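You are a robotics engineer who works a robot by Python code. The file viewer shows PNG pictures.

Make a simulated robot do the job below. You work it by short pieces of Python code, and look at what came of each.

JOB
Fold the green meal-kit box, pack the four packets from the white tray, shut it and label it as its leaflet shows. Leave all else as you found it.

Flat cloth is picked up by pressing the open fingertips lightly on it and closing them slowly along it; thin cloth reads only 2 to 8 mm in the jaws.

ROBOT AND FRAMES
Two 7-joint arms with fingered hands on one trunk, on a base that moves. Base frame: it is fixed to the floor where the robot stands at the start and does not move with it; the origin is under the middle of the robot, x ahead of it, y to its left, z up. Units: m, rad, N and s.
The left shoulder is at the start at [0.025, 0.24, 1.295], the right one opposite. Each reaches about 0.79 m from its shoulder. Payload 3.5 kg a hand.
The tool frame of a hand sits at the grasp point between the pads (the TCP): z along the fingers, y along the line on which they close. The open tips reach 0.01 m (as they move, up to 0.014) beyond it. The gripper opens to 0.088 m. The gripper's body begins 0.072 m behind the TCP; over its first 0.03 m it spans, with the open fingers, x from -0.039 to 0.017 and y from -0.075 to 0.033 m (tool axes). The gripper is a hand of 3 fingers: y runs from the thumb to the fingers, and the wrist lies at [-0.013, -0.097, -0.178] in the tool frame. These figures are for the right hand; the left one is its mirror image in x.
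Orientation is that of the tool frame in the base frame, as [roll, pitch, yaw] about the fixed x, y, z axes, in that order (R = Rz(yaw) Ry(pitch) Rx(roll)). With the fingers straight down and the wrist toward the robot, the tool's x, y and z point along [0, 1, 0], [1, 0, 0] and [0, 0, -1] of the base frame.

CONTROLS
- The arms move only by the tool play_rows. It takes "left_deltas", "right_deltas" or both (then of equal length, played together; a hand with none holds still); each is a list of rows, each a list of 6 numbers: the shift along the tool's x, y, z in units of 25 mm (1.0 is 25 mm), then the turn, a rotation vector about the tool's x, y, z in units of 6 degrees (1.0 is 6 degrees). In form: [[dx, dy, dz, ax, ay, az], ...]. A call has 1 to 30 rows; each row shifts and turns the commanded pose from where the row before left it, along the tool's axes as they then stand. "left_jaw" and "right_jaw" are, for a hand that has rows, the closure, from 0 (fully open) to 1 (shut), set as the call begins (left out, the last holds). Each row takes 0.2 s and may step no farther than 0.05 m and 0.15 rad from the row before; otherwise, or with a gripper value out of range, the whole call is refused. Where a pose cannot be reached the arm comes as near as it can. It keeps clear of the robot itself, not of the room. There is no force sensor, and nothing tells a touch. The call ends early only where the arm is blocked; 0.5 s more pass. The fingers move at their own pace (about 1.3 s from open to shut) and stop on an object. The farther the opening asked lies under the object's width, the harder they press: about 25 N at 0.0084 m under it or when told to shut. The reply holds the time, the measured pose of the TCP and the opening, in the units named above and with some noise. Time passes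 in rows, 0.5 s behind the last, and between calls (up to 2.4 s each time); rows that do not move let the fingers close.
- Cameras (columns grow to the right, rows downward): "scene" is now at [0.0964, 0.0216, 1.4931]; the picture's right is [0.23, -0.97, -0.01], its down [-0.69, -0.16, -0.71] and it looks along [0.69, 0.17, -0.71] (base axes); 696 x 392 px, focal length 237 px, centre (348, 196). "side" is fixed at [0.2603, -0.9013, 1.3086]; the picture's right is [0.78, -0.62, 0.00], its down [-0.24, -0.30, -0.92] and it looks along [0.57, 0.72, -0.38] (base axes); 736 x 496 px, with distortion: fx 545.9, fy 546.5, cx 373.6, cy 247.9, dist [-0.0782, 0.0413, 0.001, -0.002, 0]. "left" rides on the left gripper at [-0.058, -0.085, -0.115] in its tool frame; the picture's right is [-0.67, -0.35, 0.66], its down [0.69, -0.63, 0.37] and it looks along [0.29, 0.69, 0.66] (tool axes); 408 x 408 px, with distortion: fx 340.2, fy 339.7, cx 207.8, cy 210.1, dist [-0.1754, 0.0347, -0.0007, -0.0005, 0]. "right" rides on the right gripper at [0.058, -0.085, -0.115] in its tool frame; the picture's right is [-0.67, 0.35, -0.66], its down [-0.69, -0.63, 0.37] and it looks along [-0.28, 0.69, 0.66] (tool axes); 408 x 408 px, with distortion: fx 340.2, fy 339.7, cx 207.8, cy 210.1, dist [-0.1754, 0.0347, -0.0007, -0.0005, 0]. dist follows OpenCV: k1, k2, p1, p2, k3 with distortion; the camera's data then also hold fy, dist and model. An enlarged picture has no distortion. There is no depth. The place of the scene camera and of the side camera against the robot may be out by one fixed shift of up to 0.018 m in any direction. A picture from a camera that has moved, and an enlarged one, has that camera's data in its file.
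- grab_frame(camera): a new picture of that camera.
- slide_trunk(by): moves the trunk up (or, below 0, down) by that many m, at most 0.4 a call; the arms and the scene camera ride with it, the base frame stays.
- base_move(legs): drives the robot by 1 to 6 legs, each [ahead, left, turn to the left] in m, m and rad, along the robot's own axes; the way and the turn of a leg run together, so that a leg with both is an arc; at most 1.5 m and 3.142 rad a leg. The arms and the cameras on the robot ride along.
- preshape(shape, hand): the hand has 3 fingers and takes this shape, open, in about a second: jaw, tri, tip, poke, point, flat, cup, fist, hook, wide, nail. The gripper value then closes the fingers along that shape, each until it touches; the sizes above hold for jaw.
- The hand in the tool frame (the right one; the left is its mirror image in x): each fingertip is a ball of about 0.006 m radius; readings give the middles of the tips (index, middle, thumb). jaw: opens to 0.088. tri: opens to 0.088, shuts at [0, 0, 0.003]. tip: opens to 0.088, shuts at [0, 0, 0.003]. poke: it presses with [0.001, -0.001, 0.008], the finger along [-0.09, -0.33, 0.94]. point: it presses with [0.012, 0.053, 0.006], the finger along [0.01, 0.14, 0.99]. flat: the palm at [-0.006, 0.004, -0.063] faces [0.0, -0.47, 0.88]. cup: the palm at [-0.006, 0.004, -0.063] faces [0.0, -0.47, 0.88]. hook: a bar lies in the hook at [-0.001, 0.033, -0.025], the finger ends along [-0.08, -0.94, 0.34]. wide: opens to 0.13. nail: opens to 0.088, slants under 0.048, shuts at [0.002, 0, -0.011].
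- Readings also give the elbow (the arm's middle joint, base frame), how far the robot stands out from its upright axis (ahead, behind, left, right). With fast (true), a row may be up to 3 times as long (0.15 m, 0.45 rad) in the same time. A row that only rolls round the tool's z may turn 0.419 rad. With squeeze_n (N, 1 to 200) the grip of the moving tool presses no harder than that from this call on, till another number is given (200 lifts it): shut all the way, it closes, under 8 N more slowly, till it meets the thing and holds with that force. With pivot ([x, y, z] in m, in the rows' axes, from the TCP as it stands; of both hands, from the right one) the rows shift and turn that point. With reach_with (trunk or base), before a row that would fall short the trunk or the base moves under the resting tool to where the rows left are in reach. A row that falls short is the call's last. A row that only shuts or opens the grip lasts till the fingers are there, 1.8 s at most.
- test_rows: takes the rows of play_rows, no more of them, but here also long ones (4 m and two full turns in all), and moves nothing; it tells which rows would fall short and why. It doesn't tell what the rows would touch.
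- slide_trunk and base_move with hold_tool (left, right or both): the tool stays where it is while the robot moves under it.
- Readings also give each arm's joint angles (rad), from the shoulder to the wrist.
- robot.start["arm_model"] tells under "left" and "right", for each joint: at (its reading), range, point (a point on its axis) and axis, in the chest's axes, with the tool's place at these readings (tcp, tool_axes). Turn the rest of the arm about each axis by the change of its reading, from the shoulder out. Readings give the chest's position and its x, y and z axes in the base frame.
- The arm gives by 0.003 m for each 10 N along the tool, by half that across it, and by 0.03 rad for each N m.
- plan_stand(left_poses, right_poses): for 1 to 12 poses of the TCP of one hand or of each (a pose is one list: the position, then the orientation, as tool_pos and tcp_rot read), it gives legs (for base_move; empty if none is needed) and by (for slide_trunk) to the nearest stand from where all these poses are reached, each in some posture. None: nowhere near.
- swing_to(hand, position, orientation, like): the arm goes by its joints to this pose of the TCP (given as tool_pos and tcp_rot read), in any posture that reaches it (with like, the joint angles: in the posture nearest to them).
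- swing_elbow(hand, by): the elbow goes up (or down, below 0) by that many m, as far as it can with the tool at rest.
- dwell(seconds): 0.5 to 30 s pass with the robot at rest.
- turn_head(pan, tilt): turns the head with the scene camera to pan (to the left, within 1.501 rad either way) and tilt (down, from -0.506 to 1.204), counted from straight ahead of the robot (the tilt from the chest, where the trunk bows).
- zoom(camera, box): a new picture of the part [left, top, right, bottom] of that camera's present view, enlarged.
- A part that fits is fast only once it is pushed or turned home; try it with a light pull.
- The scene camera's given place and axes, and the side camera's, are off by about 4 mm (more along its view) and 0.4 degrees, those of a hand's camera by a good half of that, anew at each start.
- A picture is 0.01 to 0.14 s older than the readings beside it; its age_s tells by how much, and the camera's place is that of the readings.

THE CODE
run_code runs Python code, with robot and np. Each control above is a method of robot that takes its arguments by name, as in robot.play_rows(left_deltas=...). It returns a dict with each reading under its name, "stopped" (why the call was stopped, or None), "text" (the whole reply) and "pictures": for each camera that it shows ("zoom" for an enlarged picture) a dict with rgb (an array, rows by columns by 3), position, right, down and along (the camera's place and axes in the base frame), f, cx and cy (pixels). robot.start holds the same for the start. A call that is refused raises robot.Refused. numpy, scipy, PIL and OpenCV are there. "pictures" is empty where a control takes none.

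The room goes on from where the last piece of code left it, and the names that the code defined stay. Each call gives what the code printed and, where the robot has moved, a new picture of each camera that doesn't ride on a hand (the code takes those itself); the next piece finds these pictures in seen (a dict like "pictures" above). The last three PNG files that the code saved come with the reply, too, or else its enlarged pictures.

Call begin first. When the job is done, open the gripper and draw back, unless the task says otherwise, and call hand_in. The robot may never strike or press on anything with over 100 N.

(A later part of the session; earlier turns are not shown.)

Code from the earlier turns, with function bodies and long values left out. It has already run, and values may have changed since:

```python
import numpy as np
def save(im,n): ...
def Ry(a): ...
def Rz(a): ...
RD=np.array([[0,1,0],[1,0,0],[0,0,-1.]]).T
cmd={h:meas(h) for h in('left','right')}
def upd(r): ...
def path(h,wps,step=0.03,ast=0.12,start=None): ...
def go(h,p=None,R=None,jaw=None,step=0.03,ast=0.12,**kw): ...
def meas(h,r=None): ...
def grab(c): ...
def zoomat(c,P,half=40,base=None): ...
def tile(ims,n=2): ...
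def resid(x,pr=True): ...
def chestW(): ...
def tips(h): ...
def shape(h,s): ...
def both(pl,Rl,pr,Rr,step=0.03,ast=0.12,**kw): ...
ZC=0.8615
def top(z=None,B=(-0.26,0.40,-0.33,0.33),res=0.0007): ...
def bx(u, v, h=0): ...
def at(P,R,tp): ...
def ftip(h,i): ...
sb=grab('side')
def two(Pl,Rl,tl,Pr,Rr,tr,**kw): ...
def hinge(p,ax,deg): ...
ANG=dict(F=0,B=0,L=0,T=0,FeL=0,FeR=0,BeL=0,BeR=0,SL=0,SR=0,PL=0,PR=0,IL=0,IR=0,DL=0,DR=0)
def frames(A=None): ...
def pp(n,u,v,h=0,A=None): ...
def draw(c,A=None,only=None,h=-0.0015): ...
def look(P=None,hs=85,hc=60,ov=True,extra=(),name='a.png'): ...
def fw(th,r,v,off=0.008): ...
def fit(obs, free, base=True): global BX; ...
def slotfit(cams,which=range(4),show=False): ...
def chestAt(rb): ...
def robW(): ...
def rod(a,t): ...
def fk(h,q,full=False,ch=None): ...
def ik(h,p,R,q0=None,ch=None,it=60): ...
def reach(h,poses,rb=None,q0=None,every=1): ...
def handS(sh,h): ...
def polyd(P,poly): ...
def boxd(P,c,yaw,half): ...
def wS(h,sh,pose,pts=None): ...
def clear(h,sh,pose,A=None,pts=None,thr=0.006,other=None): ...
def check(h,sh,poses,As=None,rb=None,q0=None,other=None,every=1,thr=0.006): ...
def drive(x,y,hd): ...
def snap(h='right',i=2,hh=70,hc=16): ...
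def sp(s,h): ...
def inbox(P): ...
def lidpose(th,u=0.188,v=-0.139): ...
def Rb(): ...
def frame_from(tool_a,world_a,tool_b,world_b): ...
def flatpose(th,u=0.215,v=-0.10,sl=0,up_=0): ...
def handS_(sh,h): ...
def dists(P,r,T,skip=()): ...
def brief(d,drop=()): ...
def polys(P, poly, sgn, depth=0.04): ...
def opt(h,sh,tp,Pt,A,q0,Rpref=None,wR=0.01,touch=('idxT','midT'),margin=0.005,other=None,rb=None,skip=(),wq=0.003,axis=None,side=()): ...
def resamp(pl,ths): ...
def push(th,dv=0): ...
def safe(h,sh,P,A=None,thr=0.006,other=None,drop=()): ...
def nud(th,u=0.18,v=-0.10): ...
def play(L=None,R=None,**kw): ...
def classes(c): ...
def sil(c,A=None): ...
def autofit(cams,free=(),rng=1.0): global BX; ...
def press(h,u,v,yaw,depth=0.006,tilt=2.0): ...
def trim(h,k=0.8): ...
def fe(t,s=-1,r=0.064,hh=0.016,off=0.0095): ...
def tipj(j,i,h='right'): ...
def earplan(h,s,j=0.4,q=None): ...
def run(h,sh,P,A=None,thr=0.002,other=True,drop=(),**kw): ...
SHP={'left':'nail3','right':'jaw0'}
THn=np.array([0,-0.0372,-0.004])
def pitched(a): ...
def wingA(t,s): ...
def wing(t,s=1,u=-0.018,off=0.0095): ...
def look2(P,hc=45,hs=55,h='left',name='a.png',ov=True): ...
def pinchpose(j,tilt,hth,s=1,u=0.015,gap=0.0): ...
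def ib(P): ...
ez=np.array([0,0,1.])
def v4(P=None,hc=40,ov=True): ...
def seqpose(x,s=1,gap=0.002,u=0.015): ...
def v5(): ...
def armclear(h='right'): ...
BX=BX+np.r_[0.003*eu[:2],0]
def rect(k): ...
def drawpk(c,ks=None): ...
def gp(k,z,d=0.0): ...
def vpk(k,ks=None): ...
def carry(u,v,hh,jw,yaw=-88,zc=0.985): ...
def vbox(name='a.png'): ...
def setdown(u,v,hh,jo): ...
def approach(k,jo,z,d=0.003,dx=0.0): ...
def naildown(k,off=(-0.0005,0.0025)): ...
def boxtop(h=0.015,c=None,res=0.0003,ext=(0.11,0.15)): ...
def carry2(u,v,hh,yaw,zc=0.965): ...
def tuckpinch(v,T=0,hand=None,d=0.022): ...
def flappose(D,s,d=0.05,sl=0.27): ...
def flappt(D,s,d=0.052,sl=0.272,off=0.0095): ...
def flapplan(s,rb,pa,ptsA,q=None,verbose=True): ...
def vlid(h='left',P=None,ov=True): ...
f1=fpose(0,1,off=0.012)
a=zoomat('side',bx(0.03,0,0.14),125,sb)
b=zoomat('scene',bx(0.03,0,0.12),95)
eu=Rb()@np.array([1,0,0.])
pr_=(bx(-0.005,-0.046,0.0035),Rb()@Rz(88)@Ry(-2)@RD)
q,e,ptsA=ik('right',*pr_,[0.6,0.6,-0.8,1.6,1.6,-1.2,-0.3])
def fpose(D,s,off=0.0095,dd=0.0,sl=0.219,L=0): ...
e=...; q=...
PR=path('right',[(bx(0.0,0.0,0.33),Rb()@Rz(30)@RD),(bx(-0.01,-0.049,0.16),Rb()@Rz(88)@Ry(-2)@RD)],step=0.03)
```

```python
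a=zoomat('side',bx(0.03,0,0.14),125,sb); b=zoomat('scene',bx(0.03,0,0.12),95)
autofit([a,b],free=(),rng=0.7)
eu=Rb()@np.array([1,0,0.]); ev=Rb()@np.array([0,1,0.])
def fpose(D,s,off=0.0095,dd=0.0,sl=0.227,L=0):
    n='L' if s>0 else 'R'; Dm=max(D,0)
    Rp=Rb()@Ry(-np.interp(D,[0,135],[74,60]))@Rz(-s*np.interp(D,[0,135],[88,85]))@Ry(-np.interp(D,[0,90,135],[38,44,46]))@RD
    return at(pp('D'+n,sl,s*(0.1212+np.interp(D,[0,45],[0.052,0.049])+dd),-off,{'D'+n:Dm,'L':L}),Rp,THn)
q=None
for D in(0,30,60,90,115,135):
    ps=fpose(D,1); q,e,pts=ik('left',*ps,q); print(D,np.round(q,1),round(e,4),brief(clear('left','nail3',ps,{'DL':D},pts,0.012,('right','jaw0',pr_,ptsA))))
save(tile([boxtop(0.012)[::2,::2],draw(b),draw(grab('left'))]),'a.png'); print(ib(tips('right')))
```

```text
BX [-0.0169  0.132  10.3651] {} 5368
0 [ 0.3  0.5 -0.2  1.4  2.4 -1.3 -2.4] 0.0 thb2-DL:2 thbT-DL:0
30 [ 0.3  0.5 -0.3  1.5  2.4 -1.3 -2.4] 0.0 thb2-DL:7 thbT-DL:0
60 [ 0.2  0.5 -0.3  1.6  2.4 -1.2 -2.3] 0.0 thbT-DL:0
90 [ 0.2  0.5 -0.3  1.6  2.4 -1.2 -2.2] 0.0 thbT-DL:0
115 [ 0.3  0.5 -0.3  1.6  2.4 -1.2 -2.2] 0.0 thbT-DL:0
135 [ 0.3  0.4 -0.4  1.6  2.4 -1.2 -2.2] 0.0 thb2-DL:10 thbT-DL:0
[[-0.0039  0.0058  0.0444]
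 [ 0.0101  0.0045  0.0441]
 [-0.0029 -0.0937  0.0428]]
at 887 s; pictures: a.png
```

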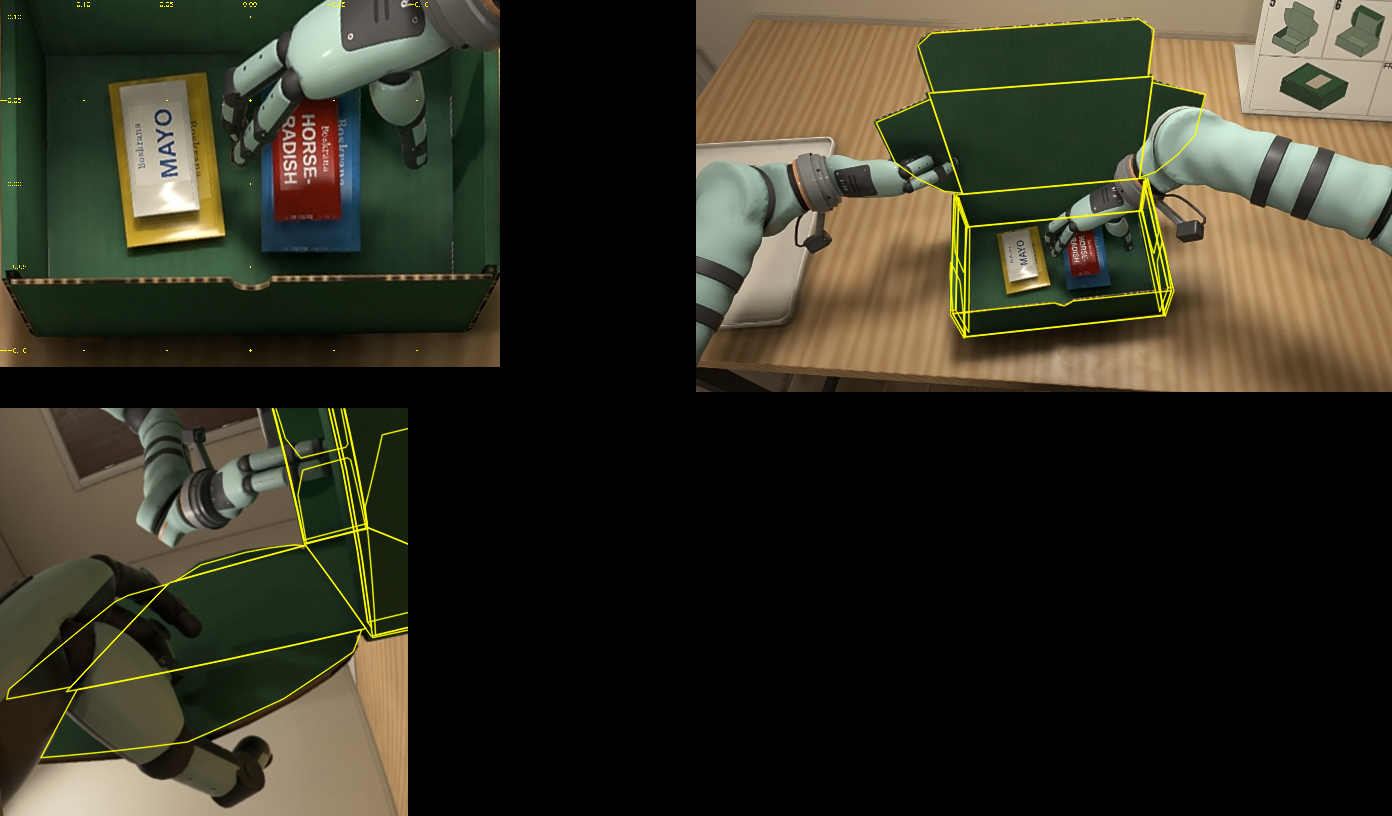

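```python
p0=cmd['right'][0]-0.003*ev
go('right',np.r_[p0[:2],ZC+0.02],step=0.01,quiet=True); go('right',np.r_[p0[:2],ZC+0.002],step=0.004); print(ib(tips('right')))
go('left',*fpose(0,1,off=0.012,dd=0.003),step=0.005,ast=0.06,quiet=True); print(ib(tips('left')))
play(L=[fpose(D,1) for D in np.arange(0,51,5)]); print(ib(tips('left')))
ANG['DL']=50
_=vlid(P=bx(0.03,0,0.13))
```

```text
right p [-0.0078  0.0884  0.8705] err mm [ 1.3 -1.3  7. ] rot err deg [ 0.1 -0.2 -0.2] w 0.0814 q [0.717, 0.59, -1.005, 1.452, 1.703, -1.052, -0.586]
[[-0.0022  0.0049  0.008 ]
 [ 0.0117  0.0036  0.0078]
 [-0.0003 -0.0952  0.0059]]
[[0.056  0.1162 0.1555]
 [0.0555 0.1706 0.162 ]
 [0.0995 0.1756 0.1389]]
left p [-0.0027  0.2656  1.012 ] err mm [-0.4  0.5  1.4] rot err deg [-0.1 -0.2  0.1] w 0.0619 q [0.246, 0.51, -0.257, 1.573, 2.4, -1.262, -2.314]
[[0.0134 0.1033 0.1627]
 [0.0159 0.1579 0.167 ]
 [0.0575 0.1597 0.1407]]
at 895 s; pictures: scene, side, a.png
```

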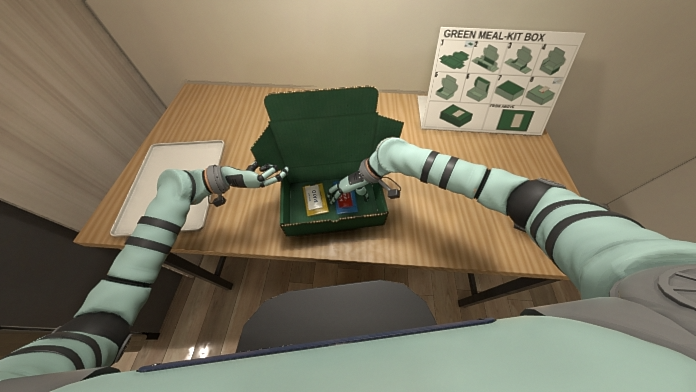

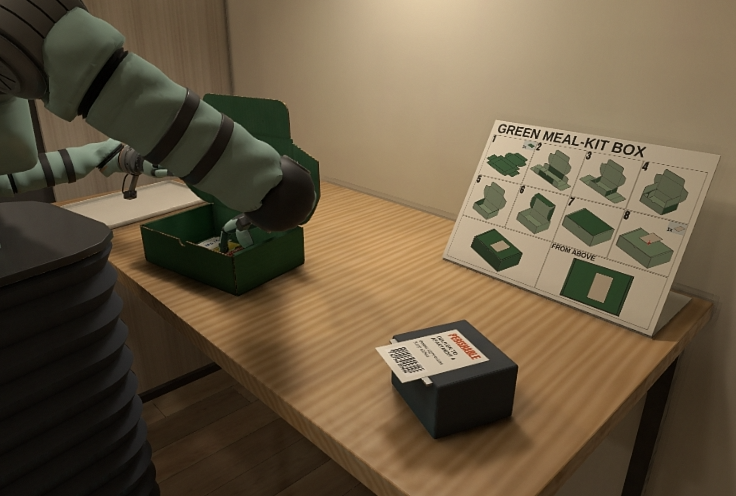

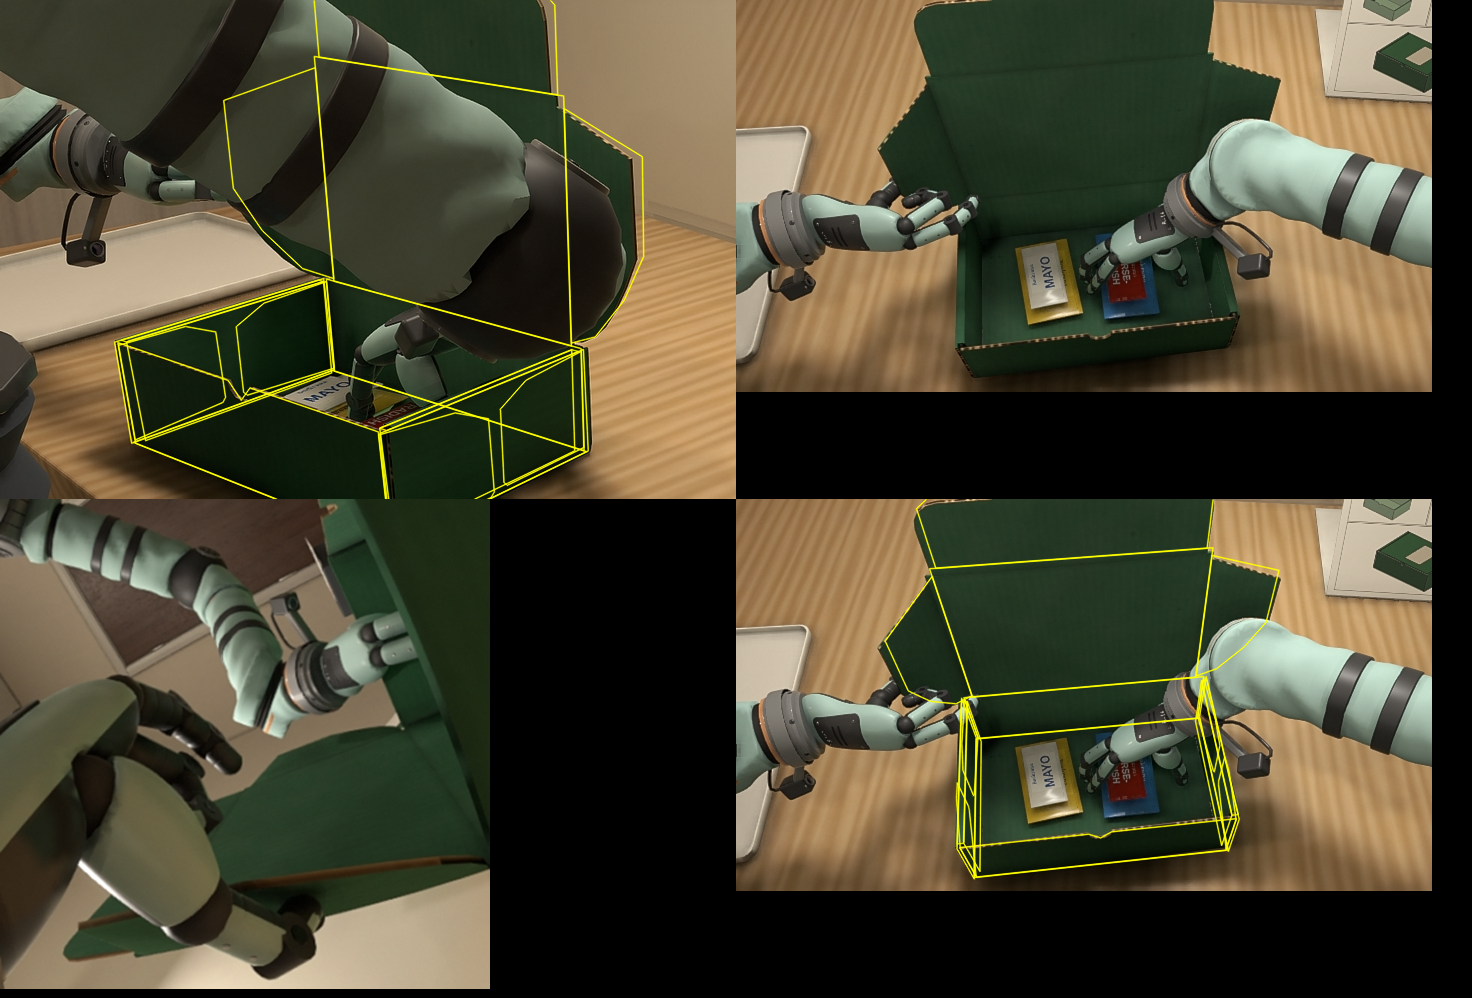

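```python
play(L=[fpose(D,1) for D in np.arange(56,128,5.9)]); print(ib(tips('left')))
ANG['DL']=127
b1=zoomat('scene',bx(0.05,0.08,0.17),45); im1=draw(b1)
play(L=[fpose(D,1) for D in np.arange(120,69,-7)],quiet=True)
upd(robot.dwell(seconds=1.0))
ANG['DL']=90
b2=zoomat('scene',bx(0.05,0.08,0.17),45); gl=grab('left')
save(tile([im1,draw(b2),b2['rgb'],draw(gl)]),'a.png')
```

```text
left p [-0.0043  0.2065  1.0163] err mm [-1.   1.4  1. ] rot err deg [ 0.1 -0.4  0.3] w 0.062 q [0.281, 0.443, -0.349, 1.602, 2.342, -1.182, -2.183]
[[0.0018 0.0476 0.1715]
 [0.0074 0.1021 0.1722]
 [0.0452 0.0994 0.1413]]
at 904 s; pictures: scene, side, a.png
```

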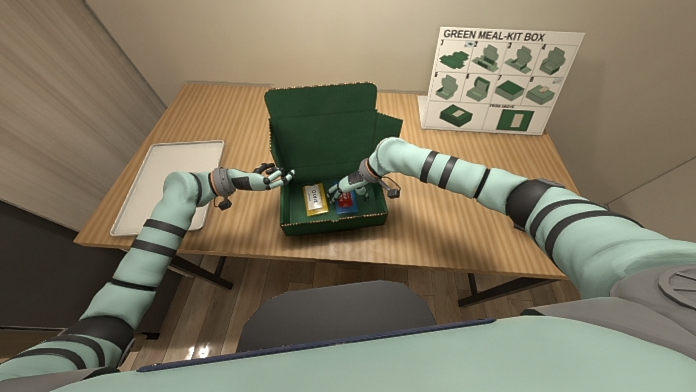

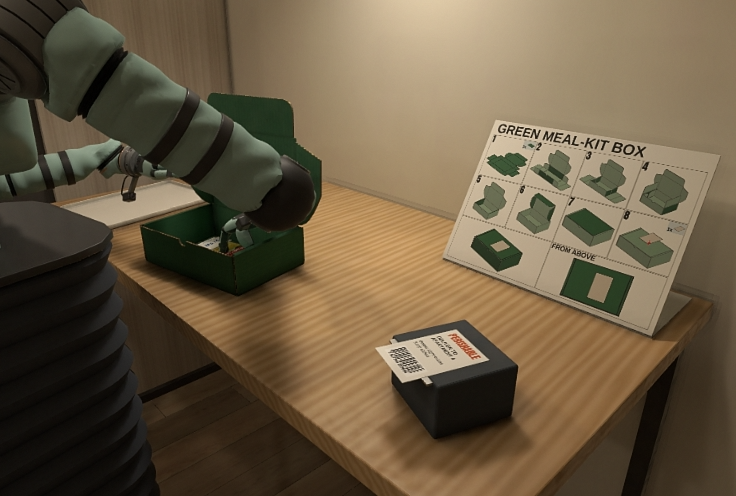

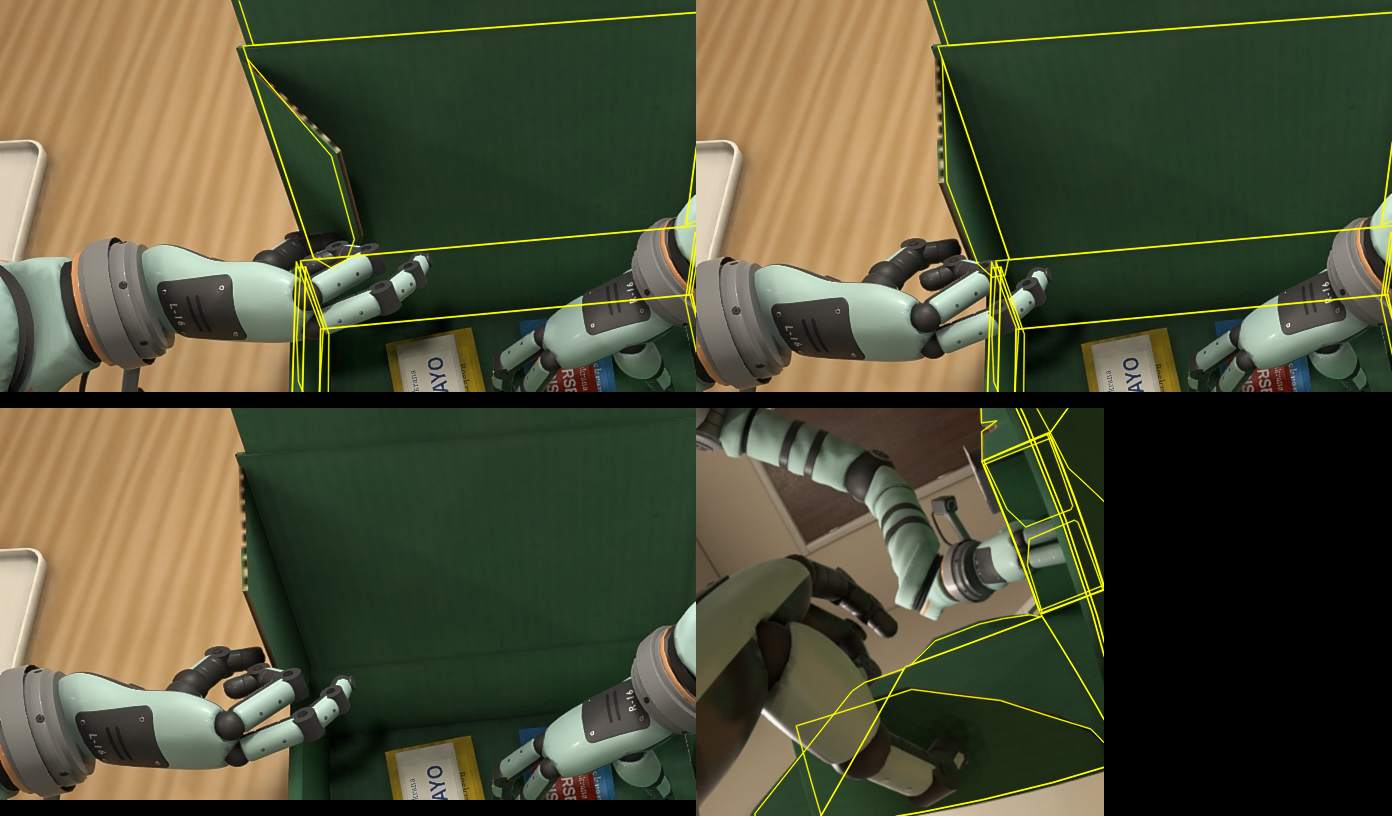

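```python
play(L=[fpose(D,1) for D in [80,90,100,110,118,124,128,130.5,130.5]],quiet=True)
play(L=[fpose(D,1) for D in np.arange(122,69,-8)],quiet=True)
p0=cmd['left'][0]
go('left',p0+0.05*ev-0.05*eu+0.01*ez,step=0.015,quiet=True)
ANG['DL']=92
go('right',cmd['right'][0]+0.02*ez,step=0.006,quiet=True); go('right',cmd['right'][0]+0.11*ez,step=0.025,quiet=True)
f0=fpose(0,-1,off=0.016,dd=0.04)
PR=path('right',[(bx(-0.03,-0.2,0.17),None),(bx(-0.01,-0.25,0.16),f0[1])],step=0.03)
run('right','jaw0',PR,thr=0.008); shape('right','nail'); go('right',jaw=0.3,quiet=True); SHP['right']='nail3'
a=zoomat('side',bx(0.03,0,0.14),125,sb); b=zoomat('scene',bx(0.03,0,0.12),95)
autofit([a,b],free=('L','DR'),rng=0.5)
b2=zoomat('scene',bx(0.05,0.08,0.17),45)
save(tile([draw(a),draw(b),draw(b2),boxtop(0.012)[::2,::2]]),'a.png')
```

```text
right p [ 0.0183 -0.1174  1.0218] err mm [ 0.1 -1.7  0.3] rot err deg [ 0.1  0.3 -0.2] w 0.0859 q [0.009, 0.731, -0.007, 1.616, 2.693, -1.503, -2.395]
BX [-0.013   0.1322 11.0648] {'L': 0.9, 'DR': 8.1} 6634
at 922 s; pictures: scene, side, a.png
```

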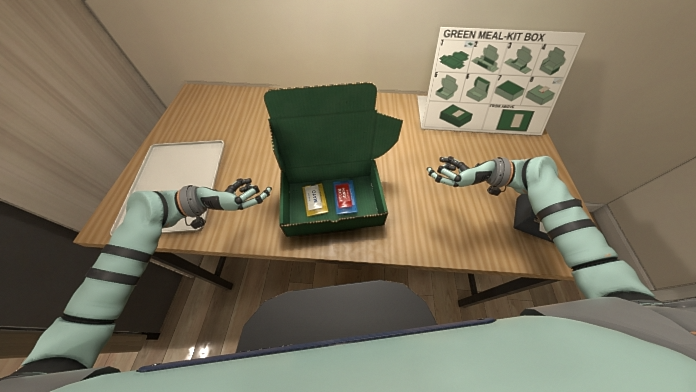

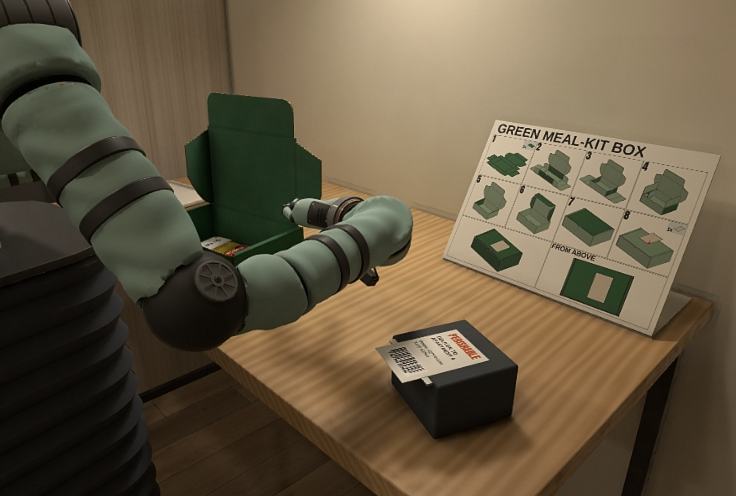

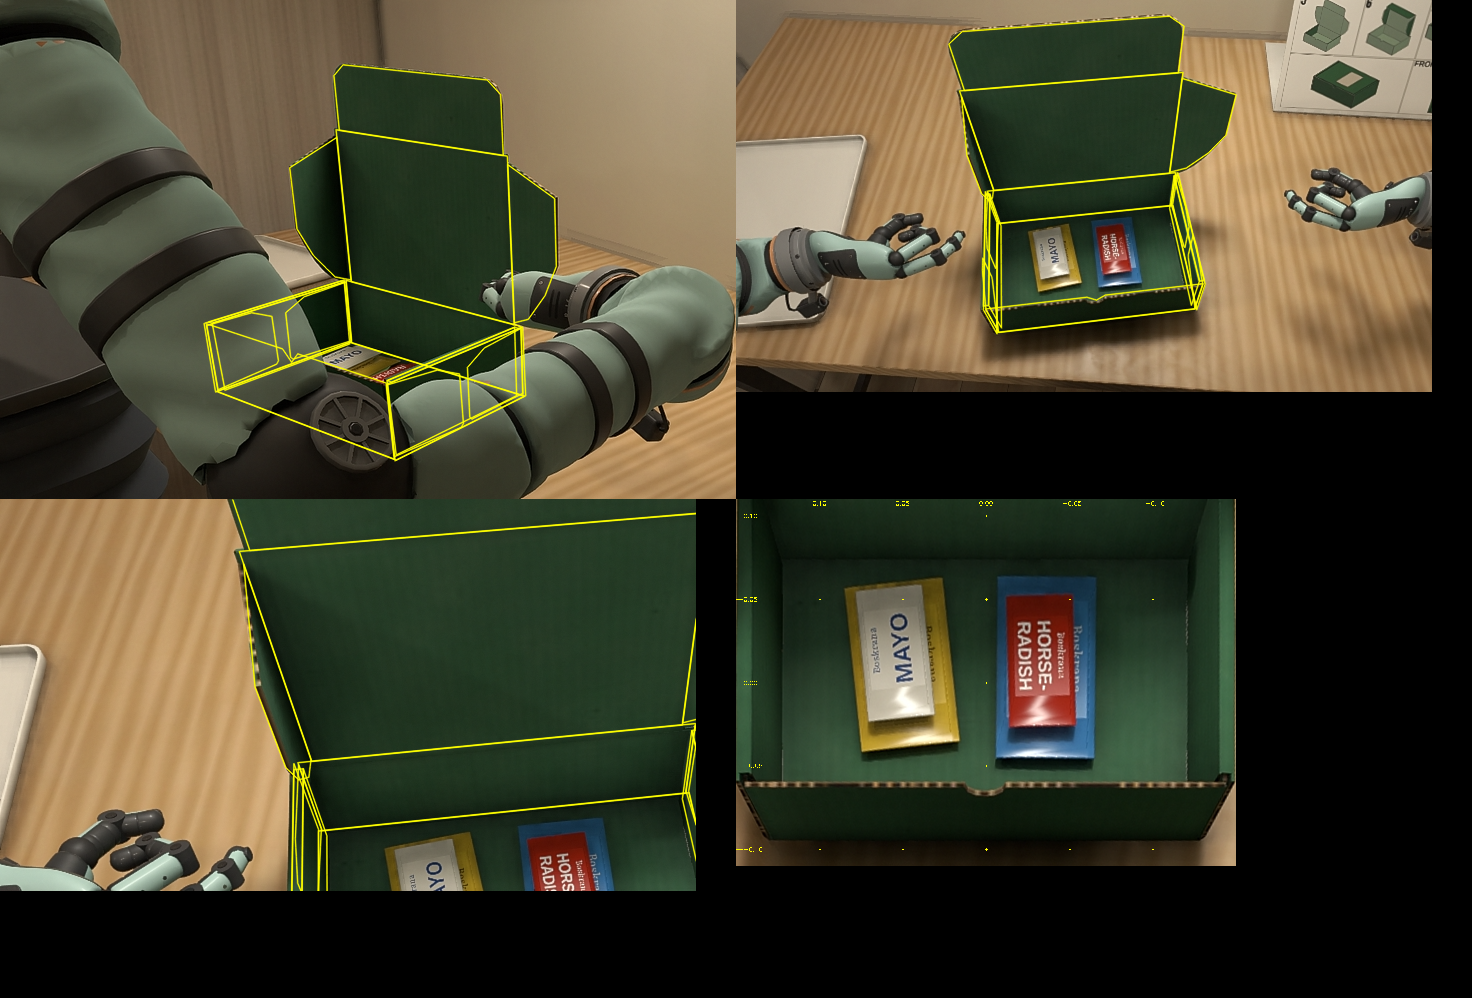

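```python
ANG.update(L=0.5,DR=2,DL=93); eu=Rb()@np.array([1,0,0.]); ev=Rb()@np.array([0,1,0.])
print(armclear())
for u,v,yaw in [(-0.03,0.05,-70),(-0.035,0.052,-80),(-0.01,-0.044,-85),(-0.02,-0.044,-80)]:
    pl_=(bx(u,v,0.0035),Rb()@Rz(yaw)@Ry(-2)@RD); q,e,ptsA=ik('left',*pl_,[0.6,0.6,-0.8,1.6,1.6,-1.2,-0.3]); print((u,v,yaw),np.round(q,1),round(e,4),brief(clear('left','jaw0',pl_,None,ptsA,0.02),('-0','table')),ib([pl_[0]+pl_[1]@tipj(0,i,'left') for i in range(3)])[:,:2].tolist())
    q=None
    for D in(0,60,115,131):
        ps=fpose(D,-1); q,e,pts=ik('right',*ps,q); print('   ',D,np.round(q,1),round(e,4),brief(clear('right','nail3',ps,{'DR':D},pts,0.025,('left','jaw0',pl_,ptsA)),('-DR',)))
```

```text
(array([-0.307, -0.359,  1.069]), array([-0.024, -0.314,  1.052]), 0.073)
(-0.03, 0.05, -70) [ 0.5  0.5 -0.9  1.7  1.2 -1.1 -0.1] 0.0 ring-FeL:17 ring-SL:12 ring-PL:11 ring-IL:11 [[-0.0179, 0.0022], [-0.0044, 0.006], [-0.0471, 0.0969]]
    0 [ 0.3  0.5 -0.2  1.4  2.5 -1.3 -2.4] 0.0 
    60 [ 0.2  0.5 -0.2  1.5  2.5 -1.3 -2.3] 0.0 
    115 [ 0.3  0.5 -0.3  1.6  2.4 -1.3 -2.2] 0.0 
    131 [ 0.3  0.5 -0.3  1.5  2.4 -1.3 -2.2] 0.0 
(-0.035, 0.052, -80) [ 0.5  0.5 -0.9  1.6  1.4 -1.1 -0.3] 0.0001 ring-FeL:17 ring-SL:11 ring-PL:11 thbT-IL:17 ring-IL:11 [[-0.0314, 0.0028], [-0.0174, 0.0042], [-0.0437, 0.1012]]
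    0 [ 0.3  0.5 -0.2  1.4  2.5 -1.3 -2.4] 0.0 
    60 [ 0.2  0.5 -0.2  1.5  2.5 -1.3 -2.3] 0.0 
    115 [ 0.3  0.5 -0.3  1.6  2.4 -1.3 -2.2] 0.0 
    131 [ 0.3  0.5 -0.3  1.5  2.4 -1.3 -2.2] 0.0 
(-0.01, -0.044, -85) [ 0.7  0.3 -1.   1.3  1.4 -1.1 -0.4] 0.0 wrist-DL:12 fore-DL:15 mid2-IR:19 midT-IR:19 [[-0.0107, -0.0933], [0.0033, -0.0931], [-0.0144, 0.0057]]
    0 [ 0.3  0.5 -0.2  1.4  2.5 -1.3 -2.4] 0.0 
    60 [ 0.2  0.5 -0.2  1.5  2.5 -1.3 -2.3] 0.0 
    115 [ 0.3  0.5 -0.3  1.6  2.4 -1.3 -2.2] 0.0 
    131 [ 0.3  0.5 -0.3  1.5  2.4 -1.3 -2.2] 0.0 idxT-other:24
(-0.02, -0.044, -80) [ 0.7  0.3 -1.   1.4  1.3 -1.1 -0.2] 0.0  [[-0.0164, -0.0932], [-0.0024, -0.0918], [-0.0287, 0.0052]]
    0 [ 0.3  0.5 -0.2  1.4  2.5 -1.3 -2.4] 0.0 
    60 [ 0.2  0.5 -0.2  1.5  2.5 -1.3 -2.3] 0.0 
    115 [ 0.3  0.5 -0.3  1.6  2.4 -1.3 -2.2] 0.0 
    131 [ 0.3  0.5 -0.3  1.5  2.4 -1.3 -2.2] 0.0
at 922 s; pictures: none, as the robot has not moved
```

```python
Rp_=Rb()@Rz(-80)@Ry(-2)@RD
go('left',bx(-0.07,0.2,0.17),Rb()@Rz(-75)@Ry(-10)@RD,step=0.03); shape('left','jaw'); SHP['left']='jaw0'
PL=path('left',[(bx(-0.06,-0.03,0.13),Rp_),(bx(-0.02,-0.044,0.10),Rp_),(bx(-0.02,-0.044,0.04),Rp_)],step=0.025)
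run('left','jaw0',PL,thr=0.008,lj=0.0); print(ib(tips('left')))
e=meas('left')[0]-cmd['left'][0]; e[2]=0
go('left',bx(-0.02,-0.044,0.018)-0.7*e,step=0.01,quiet=True); go('left',bx(-0.02,-0.044,0.002)-0.7*e,step=0.004); print(ib(tips('left')))
PR=path('right',[fpose(0,-1,off=0.016,dd=0.045)],step=0.02)+path('right',[fpose(0,-1,off=0.013,dd=0.003)],step=0.007,start=fpose(0,-1,off=0.016,dd=0.045))
run('right','nail3',PR,thr=0.002); print(ib(tips('right')),armclear())
_=vlid('right',P=bx(0.03,0,0.13))
```

```text
left p [-0.1172  0.3124  1.0313] err mm [ 2.9 -2.7 -0.2] rot err deg [ 0.3 -0.1 -0. ] w 0.0621 q [0.478, 1.272, -0.681, 2.159, 1.902, -0.918, -0.354]
left p [-0.0246  0.0856  0.8996] err mm [-0.4  0.4 -1.9] rot err deg [-0.1 -0.1 -0.1] w 0.0804 q [0.826, 0.396, -1.103, 1.515, 1.354, -1.011, -0.045]
[[-0.0174 -0.0924  0.0374]
 [-0.0029 -0.0917  0.0368]
 [-0.0293  0.0054  0.0351]]
left p [-0.0231  0.083   0.871 ] err mm [ 0.8 -1.9  7.5] rot err deg [-0.  -0.2  0. ] w 0.0802 q [0.796, 0.349, -1.119, 1.408, 1.339, -0.944, -0.141]
[[-0.0163 -0.0952  0.0088]
 [-0.0018 -0.0945  0.0082]
 [-0.0282  0.0034  0.0065]]
right p [0.0974 0.0064 1.0058] err mm [ 1.2 -0.  -0.9] rot err deg [ 0.2  0.2 -0.1] w 0.0616 q [0.351, 0.492, -0.169, 1.347, 2.443, -1.389, -2.412]
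[[ 0.0612 -0.1164  0.1519]
 [ 0.0577 -0.1721  0.1577]
 [ 0.1035 -0.1755  0.1377]] (array([-0.219, -0.269,  1.05 ]), array([ 0.058, -0.191,  1.036]), 0.097)
at 938 s; pictures: scene, side, a.png
```

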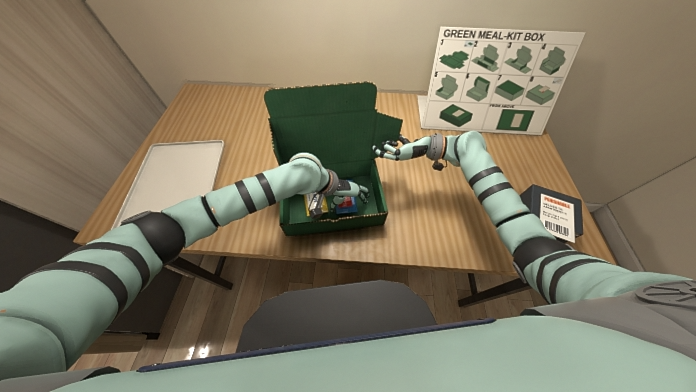

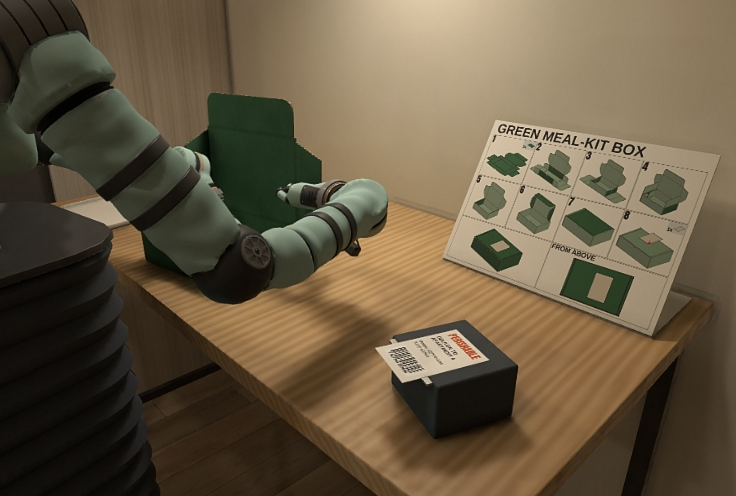

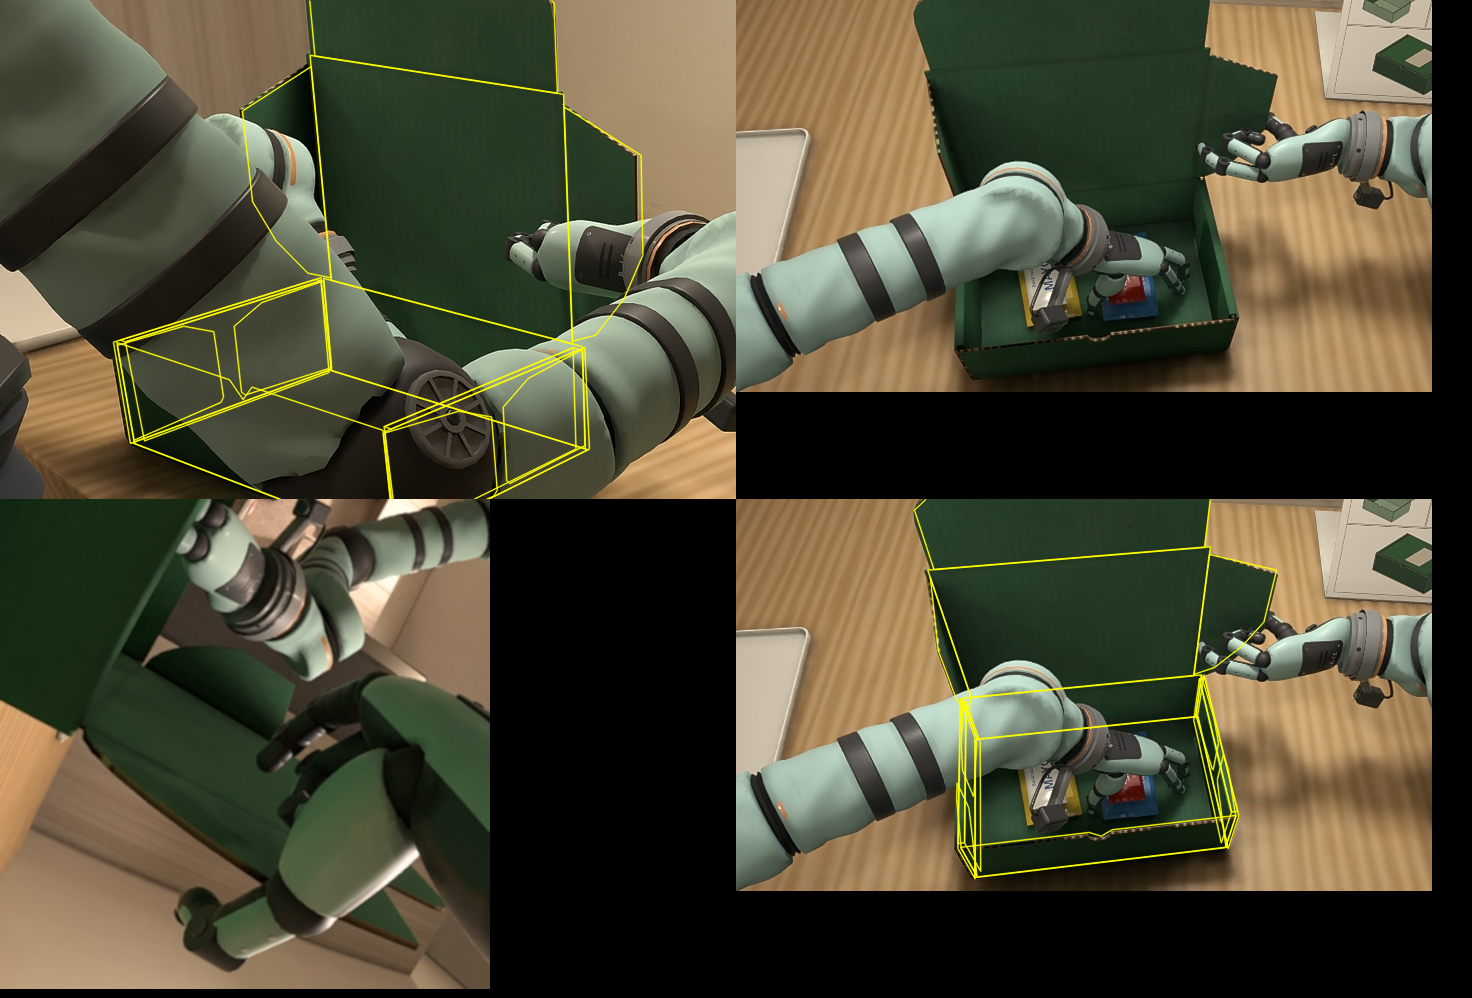

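```python
BX=BX+np.r_[-0.002*eu[:2],0]
play(R=[fpose(D,-1) for D in np.arange(0,56,5)]); print(ib(tips('right')))
ANG['DR']=55
_=vlid('right',P=bx(0.03,0,0.13))
```

```text
right p [0.0437 0.0104 1.0111] err mm [ 0.1 -5.   0.1] rot err deg [-0.  -0.1 -0.1] w 0.0616 q [0.236, 0.527, -0.197, 1.546, 2.45, -1.358, -2.279]
[[ 0.0106 -0.1037  0.1604]
 [ 0.0106 -0.1597  0.1643]
 [ 0.054  -0.1599  0.1404]]
at 943 s; pictures: scene, side, a.png
```

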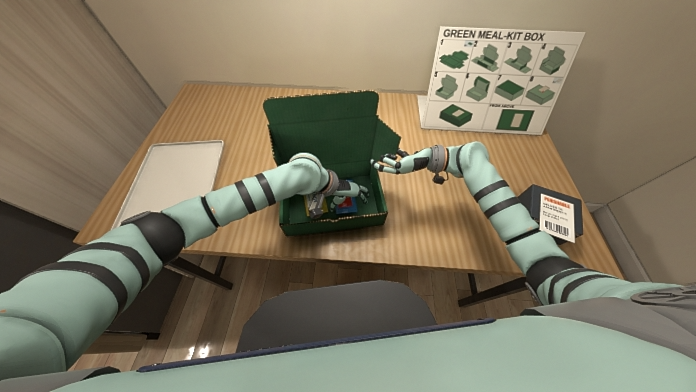

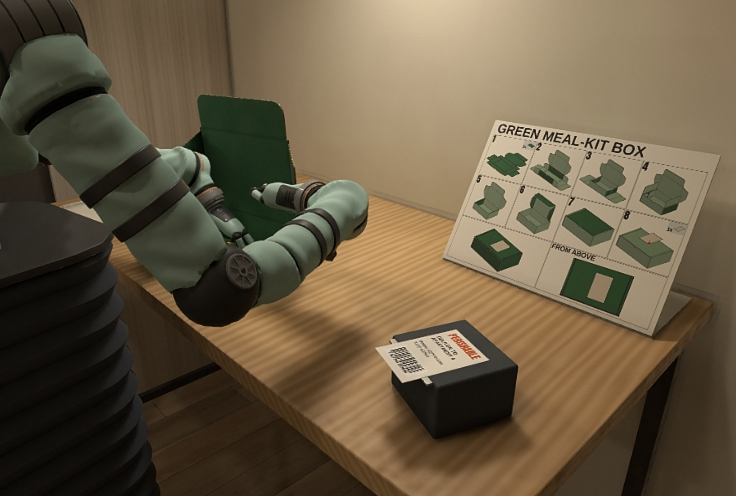

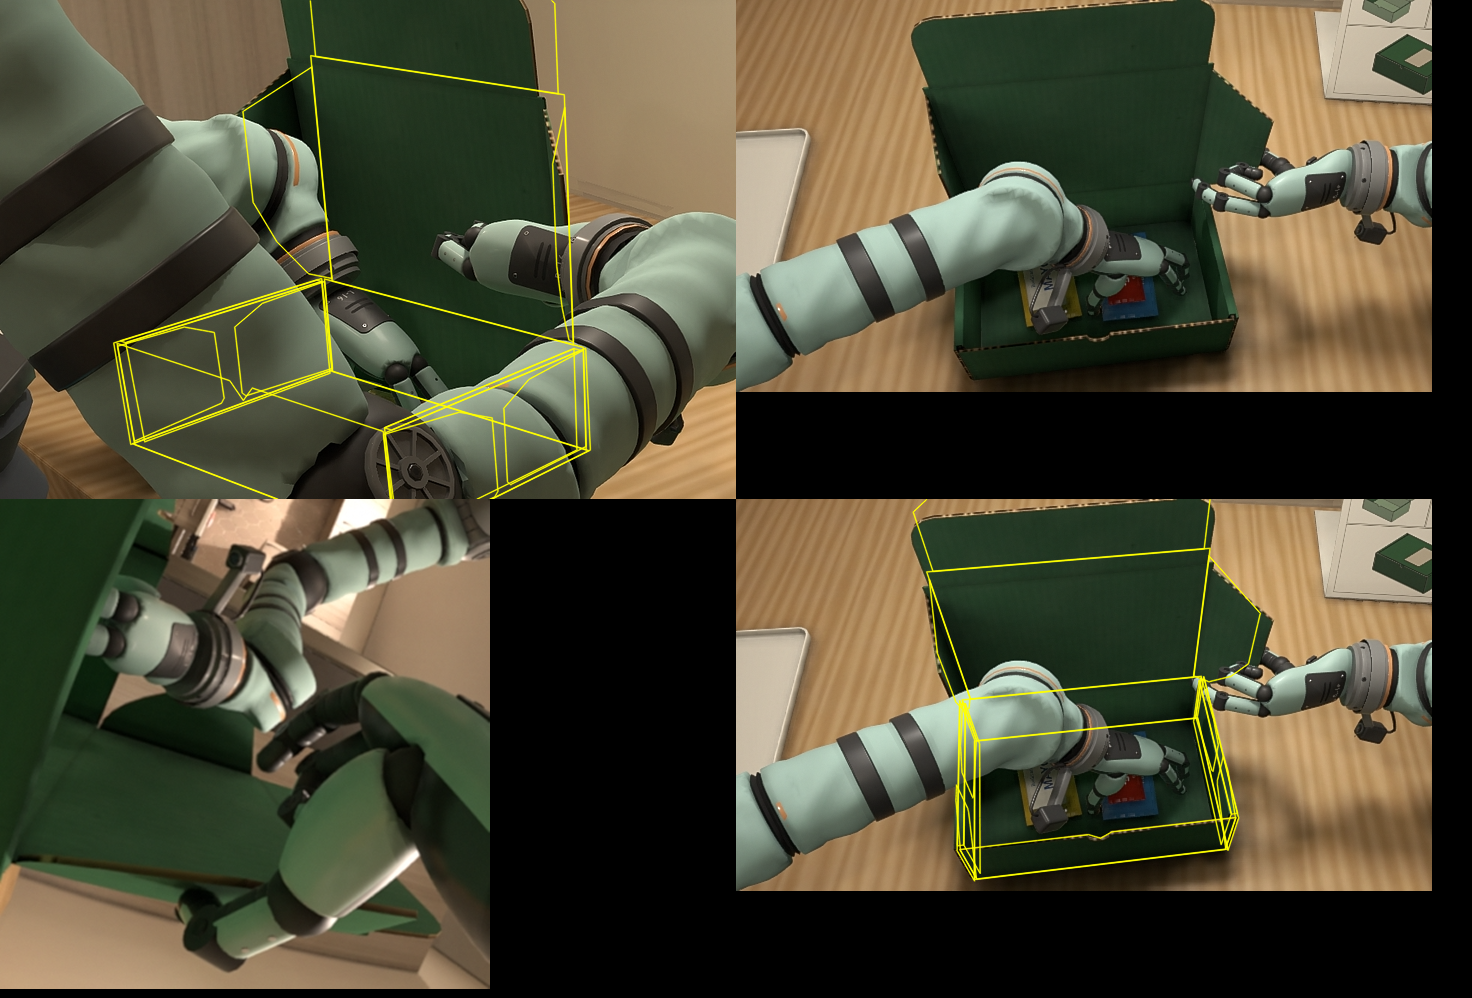

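```python
play(R=[fpose(D,-1) for D in np.arange(61,127,5.9)]); print(ib(tips('right')))
ANG['DR']=126
b1=zoomat('scene',bx(0.05,-0.08,0.17),45); im1=draw(b1)
play(R=[fpose(D,-1) for D in np.arange(119,60,-8)],quiet=True)
upd(robot.dwell(seconds=1.0))
ANG['DR']=88
b2=zoomat('scene',bx(0.05,-0.08,0.17),45); gl=grab('right')
save(tile([im1,draw(b2),b2['rgb'],draw(gl)]),'a.png')
```

```text
right p [0.0236 0.0656 1.017 ] err mm [-0.6 -2.4  1.7] rot err deg [-0.2  0.1 -0.3] w 0.0623 q [0.272, 0.483, -0.305, 1.59, 2.402, -1.246, -2.166]
[[ 0.002  -0.0475  0.1706]
 [ 0.0049 -0.1035  0.1715]
 [ 0.045  -0.1006  0.1417]]
at 952 s; pictures: scene, side, a.png
```

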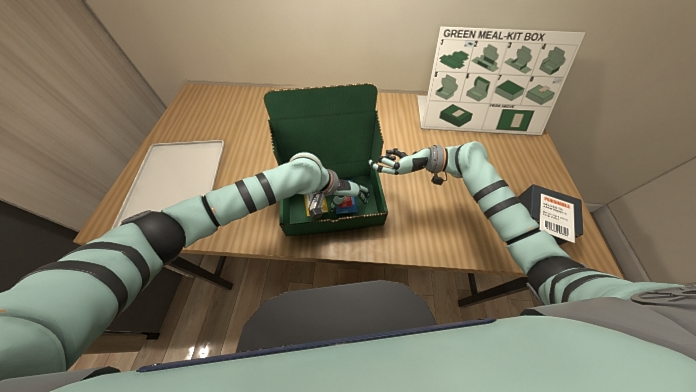

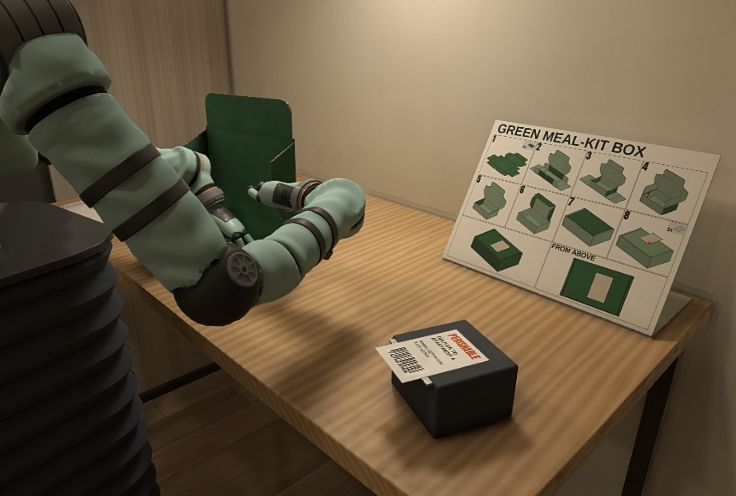

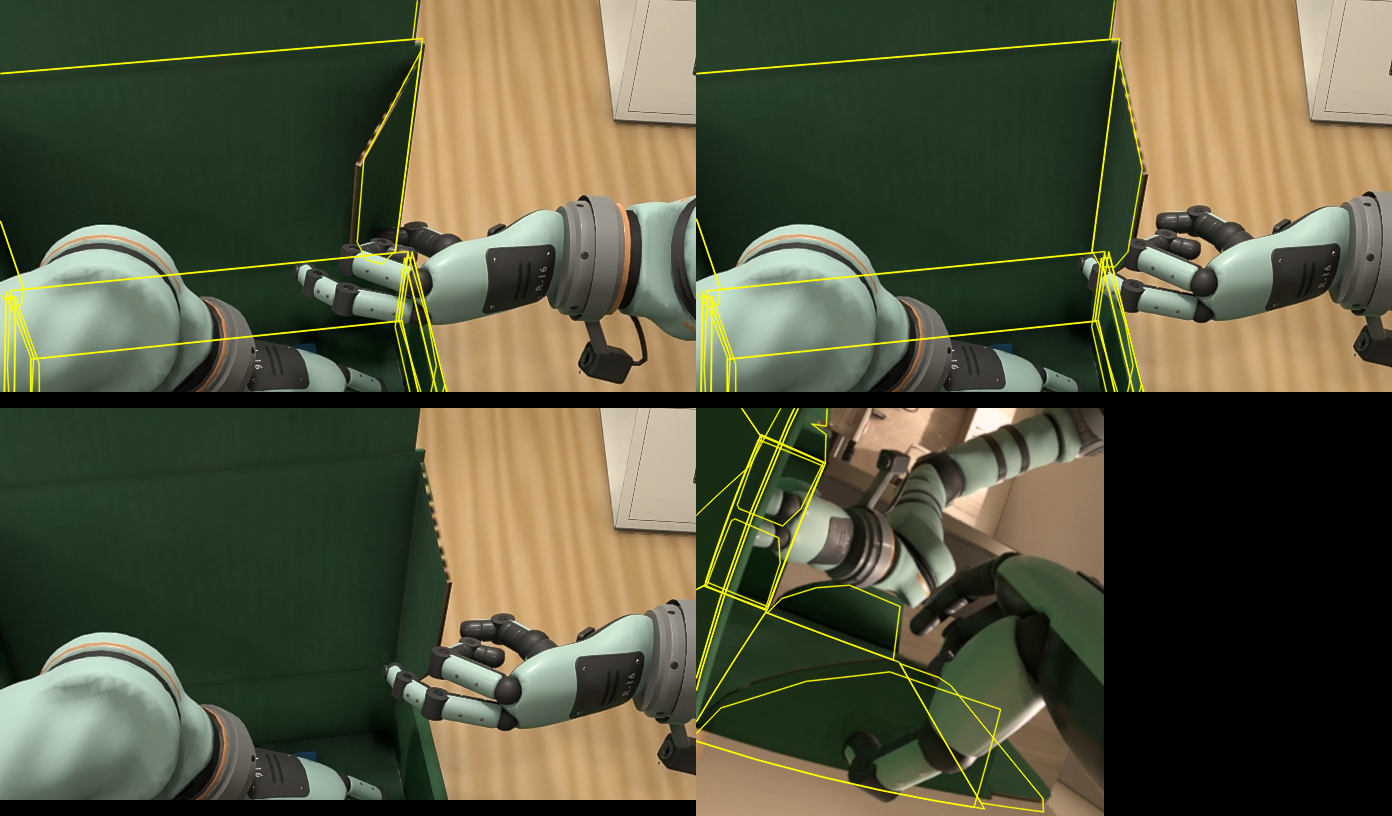

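```python
play(R=[fpose(D,-1) for D in [70,80,90,100,110,118,124,129,132,132]],quiet=True)
play(R=[fpose(D,-1) for D in np.arange(124,60,-8)],quiet=True)
p0=cmd['right'][0]
go('right',p0-0.04*ev-0.05*eu+0.01*ez,step=0.015,quiet=True)
ANG['DR']=93; ANG['L']=1.5
b2=zoomat('scene',bx(0.05,-0.1,0.2),25); b3=zoomat('scene',bx(0.05,0.1,0.2),25)
save(tile([draw(b2),b2['rgb'],draw(b3),b3['rgb']]),'a.png')
```

```text
at 961 s; pictures: scene, side, a.png
```

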